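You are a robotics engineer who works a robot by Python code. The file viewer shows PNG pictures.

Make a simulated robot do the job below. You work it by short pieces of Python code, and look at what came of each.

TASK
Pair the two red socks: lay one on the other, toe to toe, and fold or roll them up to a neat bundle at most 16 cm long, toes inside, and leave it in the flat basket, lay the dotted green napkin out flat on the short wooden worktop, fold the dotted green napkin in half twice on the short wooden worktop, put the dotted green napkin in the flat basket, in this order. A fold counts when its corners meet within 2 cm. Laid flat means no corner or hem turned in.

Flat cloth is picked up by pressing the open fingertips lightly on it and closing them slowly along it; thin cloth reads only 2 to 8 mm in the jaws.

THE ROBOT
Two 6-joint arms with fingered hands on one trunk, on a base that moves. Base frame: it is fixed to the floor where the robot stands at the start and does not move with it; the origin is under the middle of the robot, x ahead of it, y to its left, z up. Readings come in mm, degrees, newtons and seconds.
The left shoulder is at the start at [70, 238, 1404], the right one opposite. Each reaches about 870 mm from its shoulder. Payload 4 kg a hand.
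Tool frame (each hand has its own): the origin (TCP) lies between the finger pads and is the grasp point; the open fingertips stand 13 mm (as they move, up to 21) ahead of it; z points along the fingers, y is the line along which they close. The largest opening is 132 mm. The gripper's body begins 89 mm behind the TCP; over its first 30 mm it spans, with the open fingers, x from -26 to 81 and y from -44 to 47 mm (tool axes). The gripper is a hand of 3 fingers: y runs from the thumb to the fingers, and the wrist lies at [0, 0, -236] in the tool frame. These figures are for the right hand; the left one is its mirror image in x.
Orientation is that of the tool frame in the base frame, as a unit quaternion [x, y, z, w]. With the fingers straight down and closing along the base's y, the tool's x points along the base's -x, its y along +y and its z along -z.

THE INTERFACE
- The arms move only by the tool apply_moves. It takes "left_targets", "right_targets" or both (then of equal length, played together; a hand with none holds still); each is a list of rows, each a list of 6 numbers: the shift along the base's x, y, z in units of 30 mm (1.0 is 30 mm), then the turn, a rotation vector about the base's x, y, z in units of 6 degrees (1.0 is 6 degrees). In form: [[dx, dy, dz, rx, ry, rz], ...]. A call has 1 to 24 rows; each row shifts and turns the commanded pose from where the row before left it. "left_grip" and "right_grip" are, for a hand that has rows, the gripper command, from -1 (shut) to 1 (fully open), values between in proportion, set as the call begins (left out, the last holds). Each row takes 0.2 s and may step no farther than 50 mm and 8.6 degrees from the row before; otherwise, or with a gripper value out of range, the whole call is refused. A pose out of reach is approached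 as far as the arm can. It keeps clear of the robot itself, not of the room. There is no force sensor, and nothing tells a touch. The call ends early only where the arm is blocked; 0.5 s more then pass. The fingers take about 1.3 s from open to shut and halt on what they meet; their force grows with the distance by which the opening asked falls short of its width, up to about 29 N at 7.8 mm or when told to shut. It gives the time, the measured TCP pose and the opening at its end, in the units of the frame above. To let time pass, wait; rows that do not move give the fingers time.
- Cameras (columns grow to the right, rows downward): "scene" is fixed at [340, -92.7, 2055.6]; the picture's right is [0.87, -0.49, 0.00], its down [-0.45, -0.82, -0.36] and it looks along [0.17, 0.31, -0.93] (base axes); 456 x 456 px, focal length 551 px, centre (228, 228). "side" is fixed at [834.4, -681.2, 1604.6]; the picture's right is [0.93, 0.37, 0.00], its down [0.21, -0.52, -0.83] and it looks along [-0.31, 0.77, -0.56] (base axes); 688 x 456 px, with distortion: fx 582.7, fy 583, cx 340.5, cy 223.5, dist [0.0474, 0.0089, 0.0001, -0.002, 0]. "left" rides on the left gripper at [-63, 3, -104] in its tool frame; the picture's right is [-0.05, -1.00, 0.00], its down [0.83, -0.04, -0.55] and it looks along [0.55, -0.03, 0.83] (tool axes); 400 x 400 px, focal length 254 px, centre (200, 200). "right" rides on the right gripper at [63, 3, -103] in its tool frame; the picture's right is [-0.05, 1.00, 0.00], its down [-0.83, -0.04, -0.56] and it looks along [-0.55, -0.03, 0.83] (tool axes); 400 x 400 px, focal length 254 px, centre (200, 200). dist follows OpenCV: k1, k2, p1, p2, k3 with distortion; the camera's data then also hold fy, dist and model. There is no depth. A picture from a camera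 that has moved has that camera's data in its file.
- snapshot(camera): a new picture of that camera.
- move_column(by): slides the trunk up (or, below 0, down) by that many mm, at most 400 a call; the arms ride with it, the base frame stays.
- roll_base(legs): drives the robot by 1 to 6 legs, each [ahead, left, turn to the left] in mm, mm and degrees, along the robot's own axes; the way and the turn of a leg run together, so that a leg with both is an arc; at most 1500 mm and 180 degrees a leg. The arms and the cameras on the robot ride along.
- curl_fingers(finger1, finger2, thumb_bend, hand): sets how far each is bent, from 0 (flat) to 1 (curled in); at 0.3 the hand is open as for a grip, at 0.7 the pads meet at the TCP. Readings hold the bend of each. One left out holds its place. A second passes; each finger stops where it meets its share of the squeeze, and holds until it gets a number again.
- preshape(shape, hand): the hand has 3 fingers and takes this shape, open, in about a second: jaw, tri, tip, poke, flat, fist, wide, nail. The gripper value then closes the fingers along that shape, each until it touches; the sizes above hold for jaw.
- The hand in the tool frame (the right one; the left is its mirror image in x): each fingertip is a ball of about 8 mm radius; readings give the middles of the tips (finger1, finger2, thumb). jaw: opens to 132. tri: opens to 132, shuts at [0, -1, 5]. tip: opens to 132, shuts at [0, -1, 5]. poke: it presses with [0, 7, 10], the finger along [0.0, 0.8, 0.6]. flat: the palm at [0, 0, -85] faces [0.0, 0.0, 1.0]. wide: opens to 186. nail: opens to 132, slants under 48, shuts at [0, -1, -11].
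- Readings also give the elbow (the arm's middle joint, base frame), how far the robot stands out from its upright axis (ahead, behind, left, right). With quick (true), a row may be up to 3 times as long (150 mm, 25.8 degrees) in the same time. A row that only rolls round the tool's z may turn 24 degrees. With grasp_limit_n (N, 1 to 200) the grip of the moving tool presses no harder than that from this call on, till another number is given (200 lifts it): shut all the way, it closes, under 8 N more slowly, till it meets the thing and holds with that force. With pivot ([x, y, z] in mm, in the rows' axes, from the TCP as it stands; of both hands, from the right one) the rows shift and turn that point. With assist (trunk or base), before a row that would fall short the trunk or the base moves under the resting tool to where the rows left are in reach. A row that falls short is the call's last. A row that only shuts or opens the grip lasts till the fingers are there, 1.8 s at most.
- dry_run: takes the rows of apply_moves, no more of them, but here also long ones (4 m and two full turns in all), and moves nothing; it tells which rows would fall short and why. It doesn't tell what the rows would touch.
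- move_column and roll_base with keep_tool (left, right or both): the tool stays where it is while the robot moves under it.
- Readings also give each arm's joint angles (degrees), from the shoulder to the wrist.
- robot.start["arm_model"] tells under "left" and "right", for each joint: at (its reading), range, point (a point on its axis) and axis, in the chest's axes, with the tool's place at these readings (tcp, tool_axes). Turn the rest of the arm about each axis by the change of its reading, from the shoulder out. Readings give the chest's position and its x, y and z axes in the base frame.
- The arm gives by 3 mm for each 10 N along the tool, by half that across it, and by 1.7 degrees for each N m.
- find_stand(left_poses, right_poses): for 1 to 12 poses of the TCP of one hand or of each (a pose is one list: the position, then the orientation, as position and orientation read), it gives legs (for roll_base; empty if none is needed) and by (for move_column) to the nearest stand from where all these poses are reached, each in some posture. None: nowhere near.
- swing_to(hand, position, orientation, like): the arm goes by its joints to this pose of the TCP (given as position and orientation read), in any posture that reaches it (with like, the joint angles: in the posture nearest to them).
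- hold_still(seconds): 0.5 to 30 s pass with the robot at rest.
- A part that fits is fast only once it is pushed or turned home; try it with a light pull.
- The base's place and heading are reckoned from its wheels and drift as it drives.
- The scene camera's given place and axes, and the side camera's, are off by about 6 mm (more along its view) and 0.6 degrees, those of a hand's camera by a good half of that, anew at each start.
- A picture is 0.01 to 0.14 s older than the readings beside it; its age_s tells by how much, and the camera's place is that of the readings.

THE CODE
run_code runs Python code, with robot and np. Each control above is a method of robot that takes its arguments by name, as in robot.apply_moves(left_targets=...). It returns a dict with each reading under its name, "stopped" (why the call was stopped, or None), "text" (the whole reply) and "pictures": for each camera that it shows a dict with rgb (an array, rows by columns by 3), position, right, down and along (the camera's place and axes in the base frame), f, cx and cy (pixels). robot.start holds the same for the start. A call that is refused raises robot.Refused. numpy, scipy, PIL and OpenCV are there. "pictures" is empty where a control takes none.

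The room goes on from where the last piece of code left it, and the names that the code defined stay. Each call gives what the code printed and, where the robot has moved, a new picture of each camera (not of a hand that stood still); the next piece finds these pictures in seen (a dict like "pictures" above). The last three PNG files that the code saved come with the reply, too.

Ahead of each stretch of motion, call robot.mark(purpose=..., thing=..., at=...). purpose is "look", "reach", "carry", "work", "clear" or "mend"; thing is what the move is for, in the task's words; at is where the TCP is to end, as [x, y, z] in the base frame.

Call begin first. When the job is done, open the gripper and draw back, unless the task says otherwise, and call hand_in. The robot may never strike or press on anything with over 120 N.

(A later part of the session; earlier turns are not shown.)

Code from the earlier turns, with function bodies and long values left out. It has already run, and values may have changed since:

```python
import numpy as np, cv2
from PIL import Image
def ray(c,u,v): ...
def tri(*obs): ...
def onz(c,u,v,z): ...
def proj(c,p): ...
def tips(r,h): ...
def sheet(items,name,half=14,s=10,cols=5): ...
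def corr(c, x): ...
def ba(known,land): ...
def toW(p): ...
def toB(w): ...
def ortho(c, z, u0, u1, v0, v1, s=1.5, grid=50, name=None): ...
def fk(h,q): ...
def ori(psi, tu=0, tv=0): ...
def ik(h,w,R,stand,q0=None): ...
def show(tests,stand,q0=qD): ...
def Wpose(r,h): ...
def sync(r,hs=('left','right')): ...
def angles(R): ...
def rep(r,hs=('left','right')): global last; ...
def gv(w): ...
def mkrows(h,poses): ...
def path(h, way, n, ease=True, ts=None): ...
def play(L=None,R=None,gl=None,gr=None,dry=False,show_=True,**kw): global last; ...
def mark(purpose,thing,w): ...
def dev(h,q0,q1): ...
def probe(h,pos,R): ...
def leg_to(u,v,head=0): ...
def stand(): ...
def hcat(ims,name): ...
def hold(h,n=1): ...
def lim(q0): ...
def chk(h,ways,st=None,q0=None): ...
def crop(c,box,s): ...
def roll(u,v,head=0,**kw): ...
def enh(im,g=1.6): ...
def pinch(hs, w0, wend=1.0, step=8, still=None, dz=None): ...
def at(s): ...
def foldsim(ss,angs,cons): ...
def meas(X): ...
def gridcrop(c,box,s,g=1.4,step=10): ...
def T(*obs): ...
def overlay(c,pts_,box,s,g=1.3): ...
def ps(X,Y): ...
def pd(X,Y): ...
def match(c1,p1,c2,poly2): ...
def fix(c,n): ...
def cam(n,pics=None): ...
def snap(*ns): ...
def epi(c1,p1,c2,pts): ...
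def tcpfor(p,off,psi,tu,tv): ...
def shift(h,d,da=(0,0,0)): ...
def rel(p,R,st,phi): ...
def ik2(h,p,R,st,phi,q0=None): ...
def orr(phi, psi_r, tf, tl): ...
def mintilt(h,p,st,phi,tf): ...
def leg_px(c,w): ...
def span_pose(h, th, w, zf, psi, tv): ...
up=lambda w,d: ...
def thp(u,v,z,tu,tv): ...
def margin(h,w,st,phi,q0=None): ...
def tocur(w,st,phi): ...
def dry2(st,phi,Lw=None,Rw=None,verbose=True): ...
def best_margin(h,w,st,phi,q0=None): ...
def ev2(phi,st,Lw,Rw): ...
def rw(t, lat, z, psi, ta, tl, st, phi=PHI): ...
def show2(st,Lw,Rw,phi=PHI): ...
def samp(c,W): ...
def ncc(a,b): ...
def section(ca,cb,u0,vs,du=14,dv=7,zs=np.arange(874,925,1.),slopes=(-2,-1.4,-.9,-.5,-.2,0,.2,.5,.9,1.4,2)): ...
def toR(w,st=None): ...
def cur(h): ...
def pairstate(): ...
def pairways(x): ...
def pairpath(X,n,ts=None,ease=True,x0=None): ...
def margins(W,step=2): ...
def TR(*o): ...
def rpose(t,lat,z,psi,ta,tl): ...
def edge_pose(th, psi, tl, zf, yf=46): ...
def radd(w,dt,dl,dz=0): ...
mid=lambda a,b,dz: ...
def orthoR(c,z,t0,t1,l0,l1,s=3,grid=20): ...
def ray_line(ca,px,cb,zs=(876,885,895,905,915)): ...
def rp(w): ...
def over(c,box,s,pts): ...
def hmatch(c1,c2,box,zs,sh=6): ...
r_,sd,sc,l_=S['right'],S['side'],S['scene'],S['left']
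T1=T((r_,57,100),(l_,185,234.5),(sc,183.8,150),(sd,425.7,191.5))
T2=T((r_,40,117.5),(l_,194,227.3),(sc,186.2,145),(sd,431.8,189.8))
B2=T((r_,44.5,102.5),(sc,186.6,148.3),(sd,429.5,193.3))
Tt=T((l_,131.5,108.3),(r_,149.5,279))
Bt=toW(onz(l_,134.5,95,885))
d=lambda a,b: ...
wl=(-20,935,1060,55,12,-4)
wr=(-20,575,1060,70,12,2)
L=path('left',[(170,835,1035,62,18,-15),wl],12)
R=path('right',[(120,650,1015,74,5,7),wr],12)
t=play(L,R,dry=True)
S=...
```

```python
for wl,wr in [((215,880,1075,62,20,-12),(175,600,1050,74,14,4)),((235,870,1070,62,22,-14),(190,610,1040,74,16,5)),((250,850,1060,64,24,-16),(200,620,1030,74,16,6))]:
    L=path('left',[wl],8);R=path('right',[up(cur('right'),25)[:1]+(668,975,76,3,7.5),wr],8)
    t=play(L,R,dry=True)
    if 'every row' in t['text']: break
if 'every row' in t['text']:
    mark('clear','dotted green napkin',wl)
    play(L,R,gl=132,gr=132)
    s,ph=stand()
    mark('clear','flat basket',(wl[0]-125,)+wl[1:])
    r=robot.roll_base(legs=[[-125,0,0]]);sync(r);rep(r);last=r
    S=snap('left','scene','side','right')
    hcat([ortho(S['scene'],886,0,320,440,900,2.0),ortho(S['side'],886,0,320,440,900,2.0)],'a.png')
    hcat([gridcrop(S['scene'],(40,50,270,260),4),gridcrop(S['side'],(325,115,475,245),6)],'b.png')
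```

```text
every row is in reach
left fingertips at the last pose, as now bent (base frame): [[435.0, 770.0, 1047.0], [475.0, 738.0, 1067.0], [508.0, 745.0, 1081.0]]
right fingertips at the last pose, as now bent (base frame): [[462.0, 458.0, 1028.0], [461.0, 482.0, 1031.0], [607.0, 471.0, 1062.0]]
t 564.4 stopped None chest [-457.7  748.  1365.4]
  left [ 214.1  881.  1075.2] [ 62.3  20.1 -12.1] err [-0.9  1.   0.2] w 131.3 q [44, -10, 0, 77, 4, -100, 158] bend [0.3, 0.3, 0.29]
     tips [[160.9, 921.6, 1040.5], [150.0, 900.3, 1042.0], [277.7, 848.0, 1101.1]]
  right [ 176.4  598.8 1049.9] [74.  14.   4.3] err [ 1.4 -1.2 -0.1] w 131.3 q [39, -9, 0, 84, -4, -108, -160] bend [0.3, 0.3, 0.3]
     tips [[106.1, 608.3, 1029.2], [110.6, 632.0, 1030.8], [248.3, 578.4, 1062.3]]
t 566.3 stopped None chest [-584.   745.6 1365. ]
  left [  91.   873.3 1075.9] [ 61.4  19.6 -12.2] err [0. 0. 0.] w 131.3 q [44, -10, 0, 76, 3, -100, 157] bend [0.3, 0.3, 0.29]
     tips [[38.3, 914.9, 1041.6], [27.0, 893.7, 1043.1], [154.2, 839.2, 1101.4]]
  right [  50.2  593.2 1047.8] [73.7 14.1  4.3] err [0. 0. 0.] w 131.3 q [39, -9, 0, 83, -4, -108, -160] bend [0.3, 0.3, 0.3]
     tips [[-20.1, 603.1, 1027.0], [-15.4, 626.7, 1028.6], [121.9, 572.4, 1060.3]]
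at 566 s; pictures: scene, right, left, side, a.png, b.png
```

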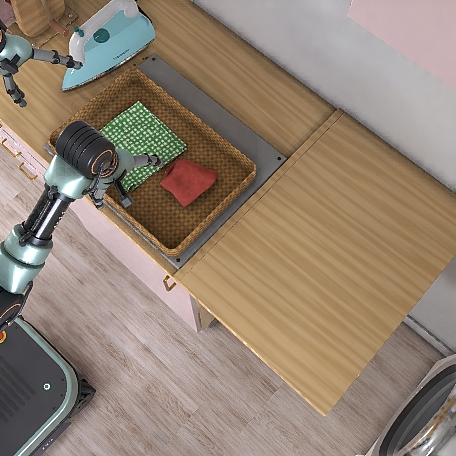

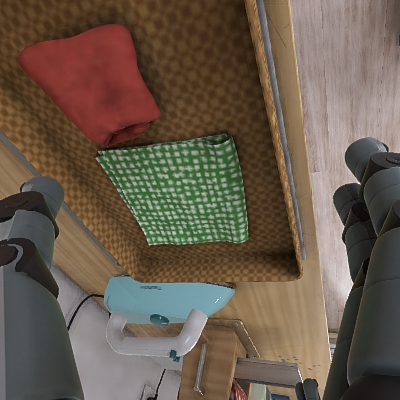

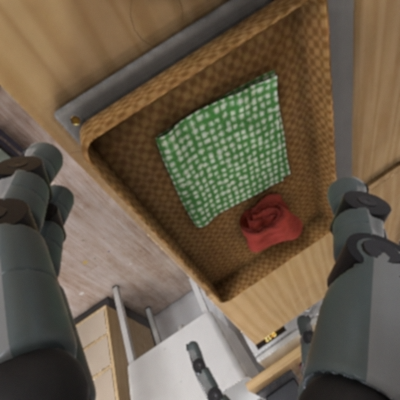

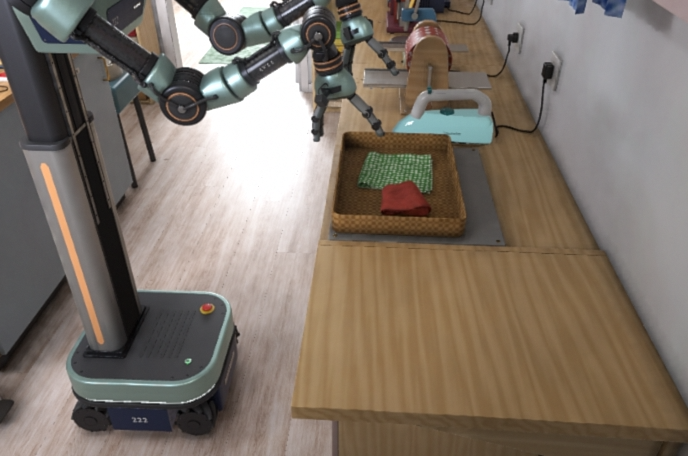

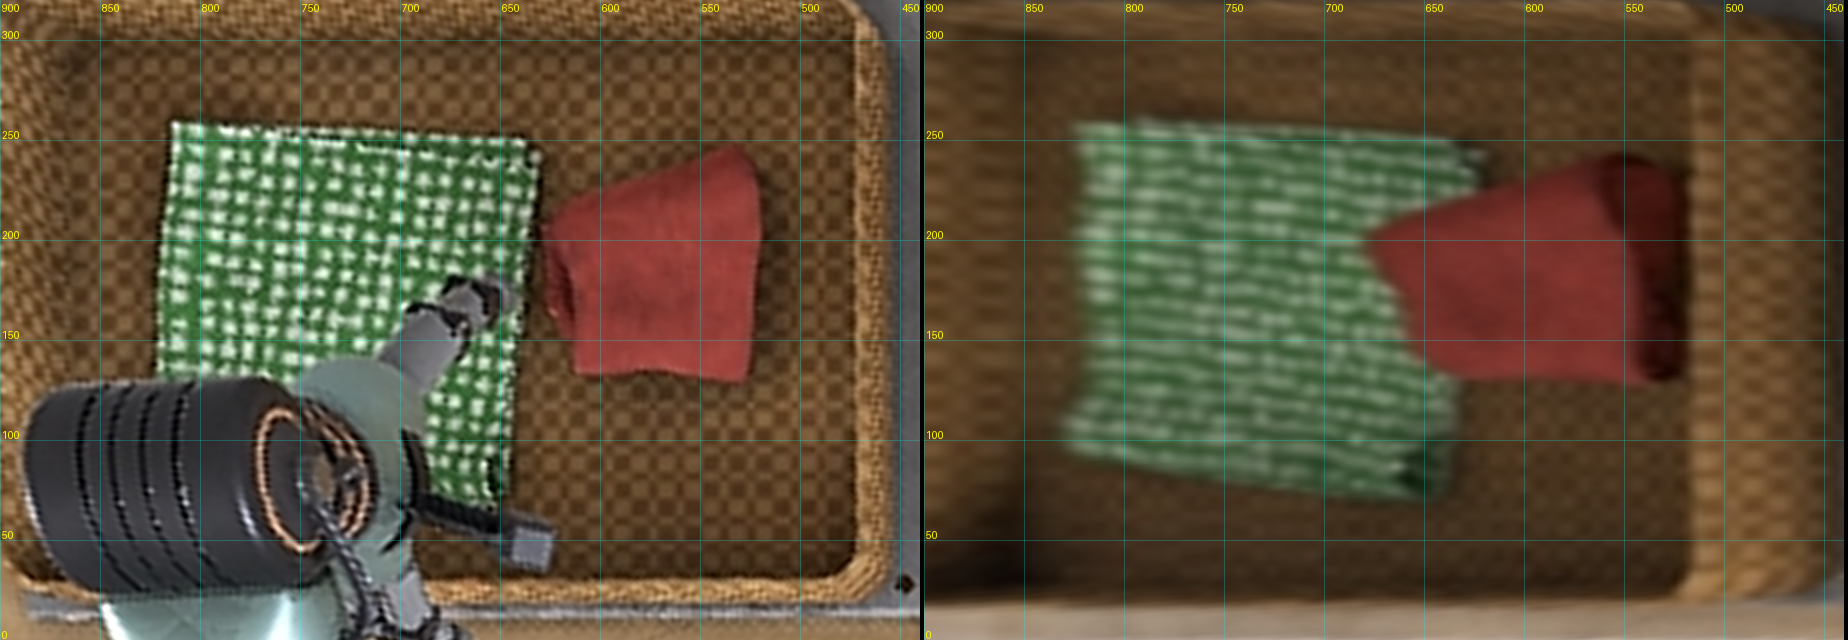

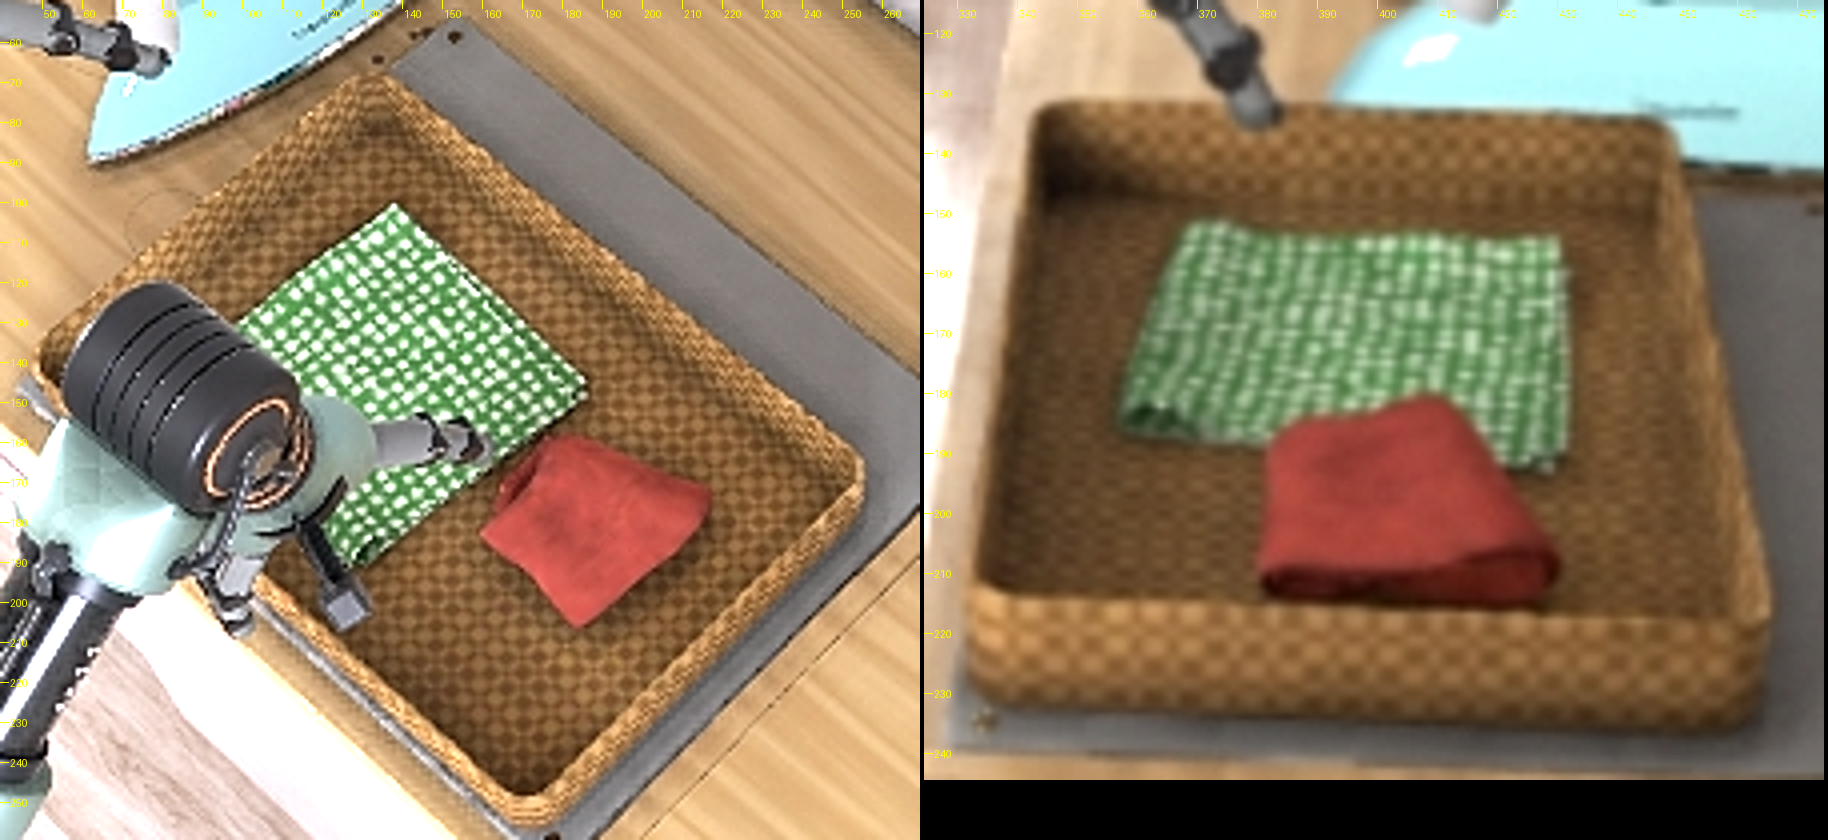

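```python
S0=S
robot.hold_still(seconds=3)
S=snap('left','scene','side','right')
hcat([gridcrop(S0['right'],(80,110,260,260),4),gridcrop(S['right'],(80,110,260,260),4)],'a.png')
P=robot.start['pictures']
hcat([Image.fromarray(P['scene']['rgb']),Image.fromarray(S['scene']['rgb'])],'b.png')
hcat([Image.fromarray(P['side']['rgb']),Image.fromarray(S['side']['rgb'])],'c.png')
```

```text
at 569 s; pictures: scene, side, a.png, b.png, c.png
```

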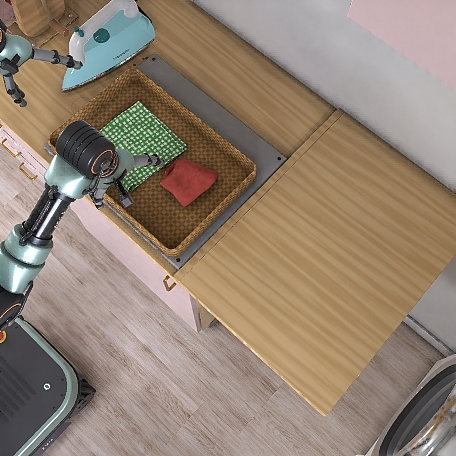

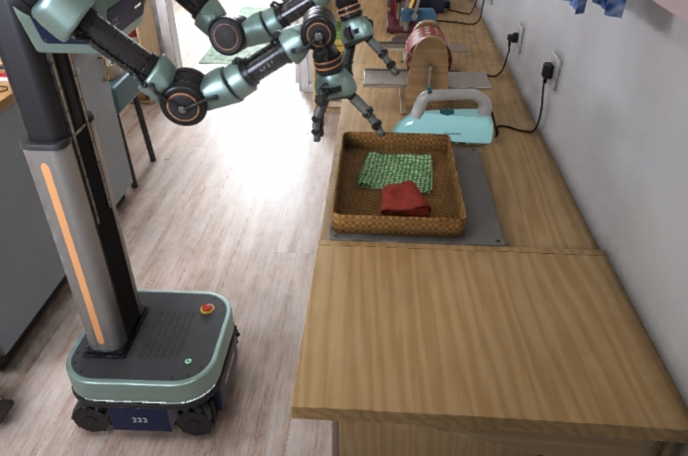

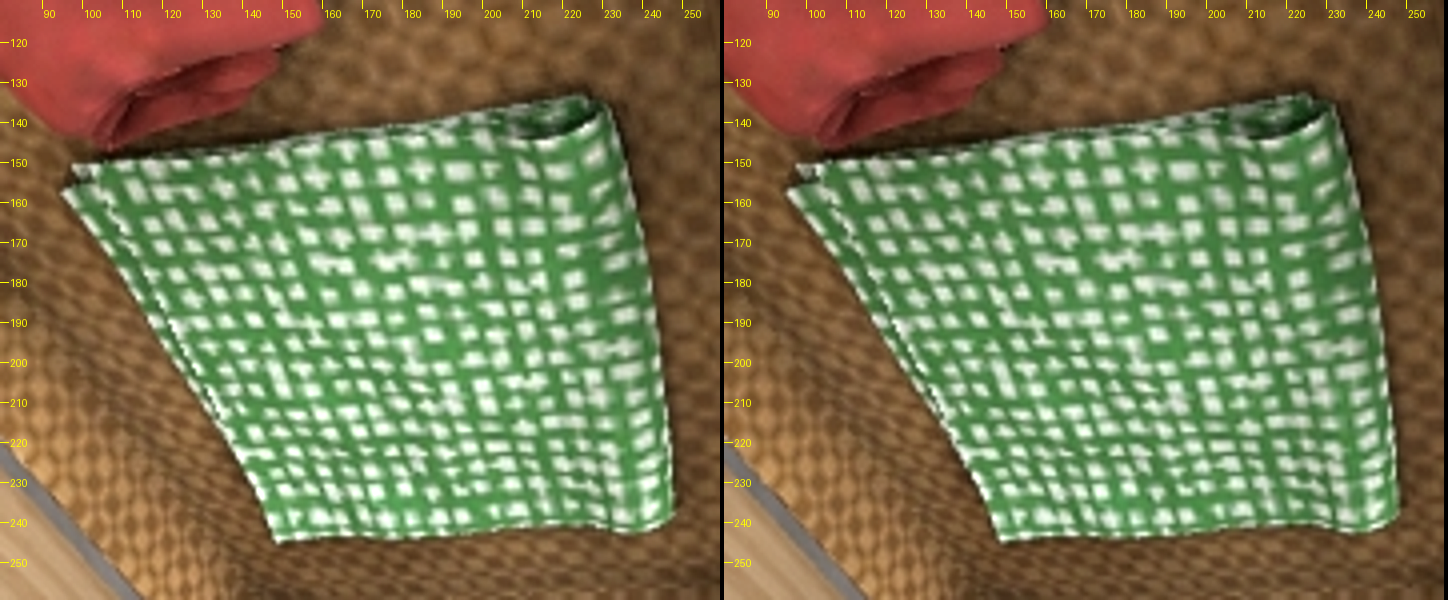

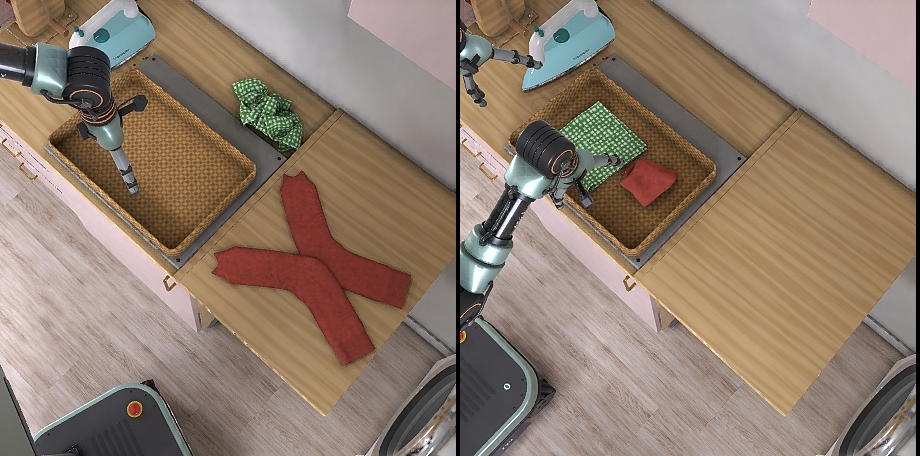

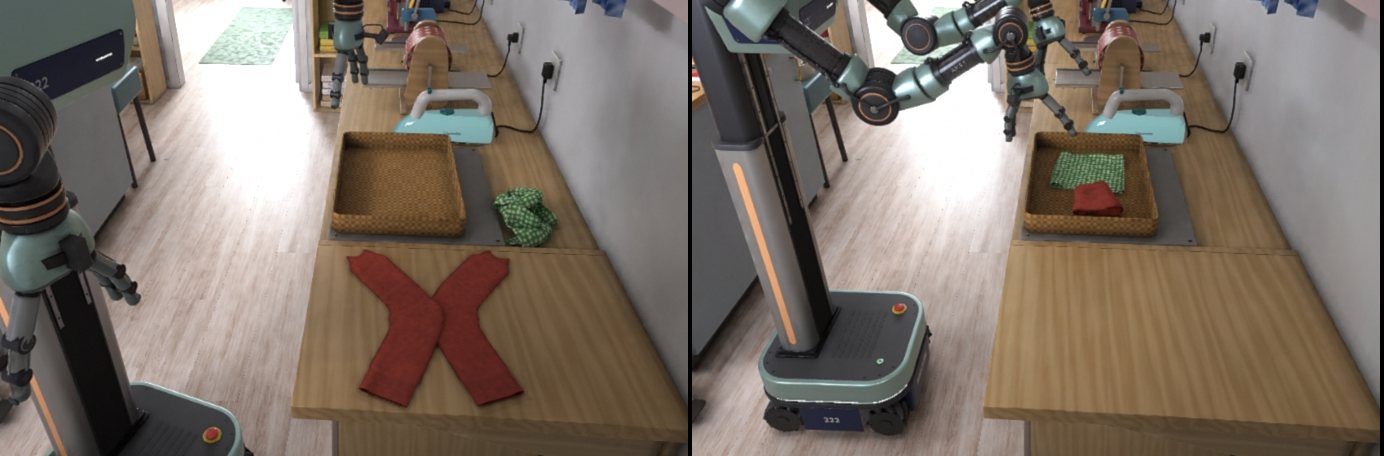

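Request:
hand_in()

```text
Handed in.
```

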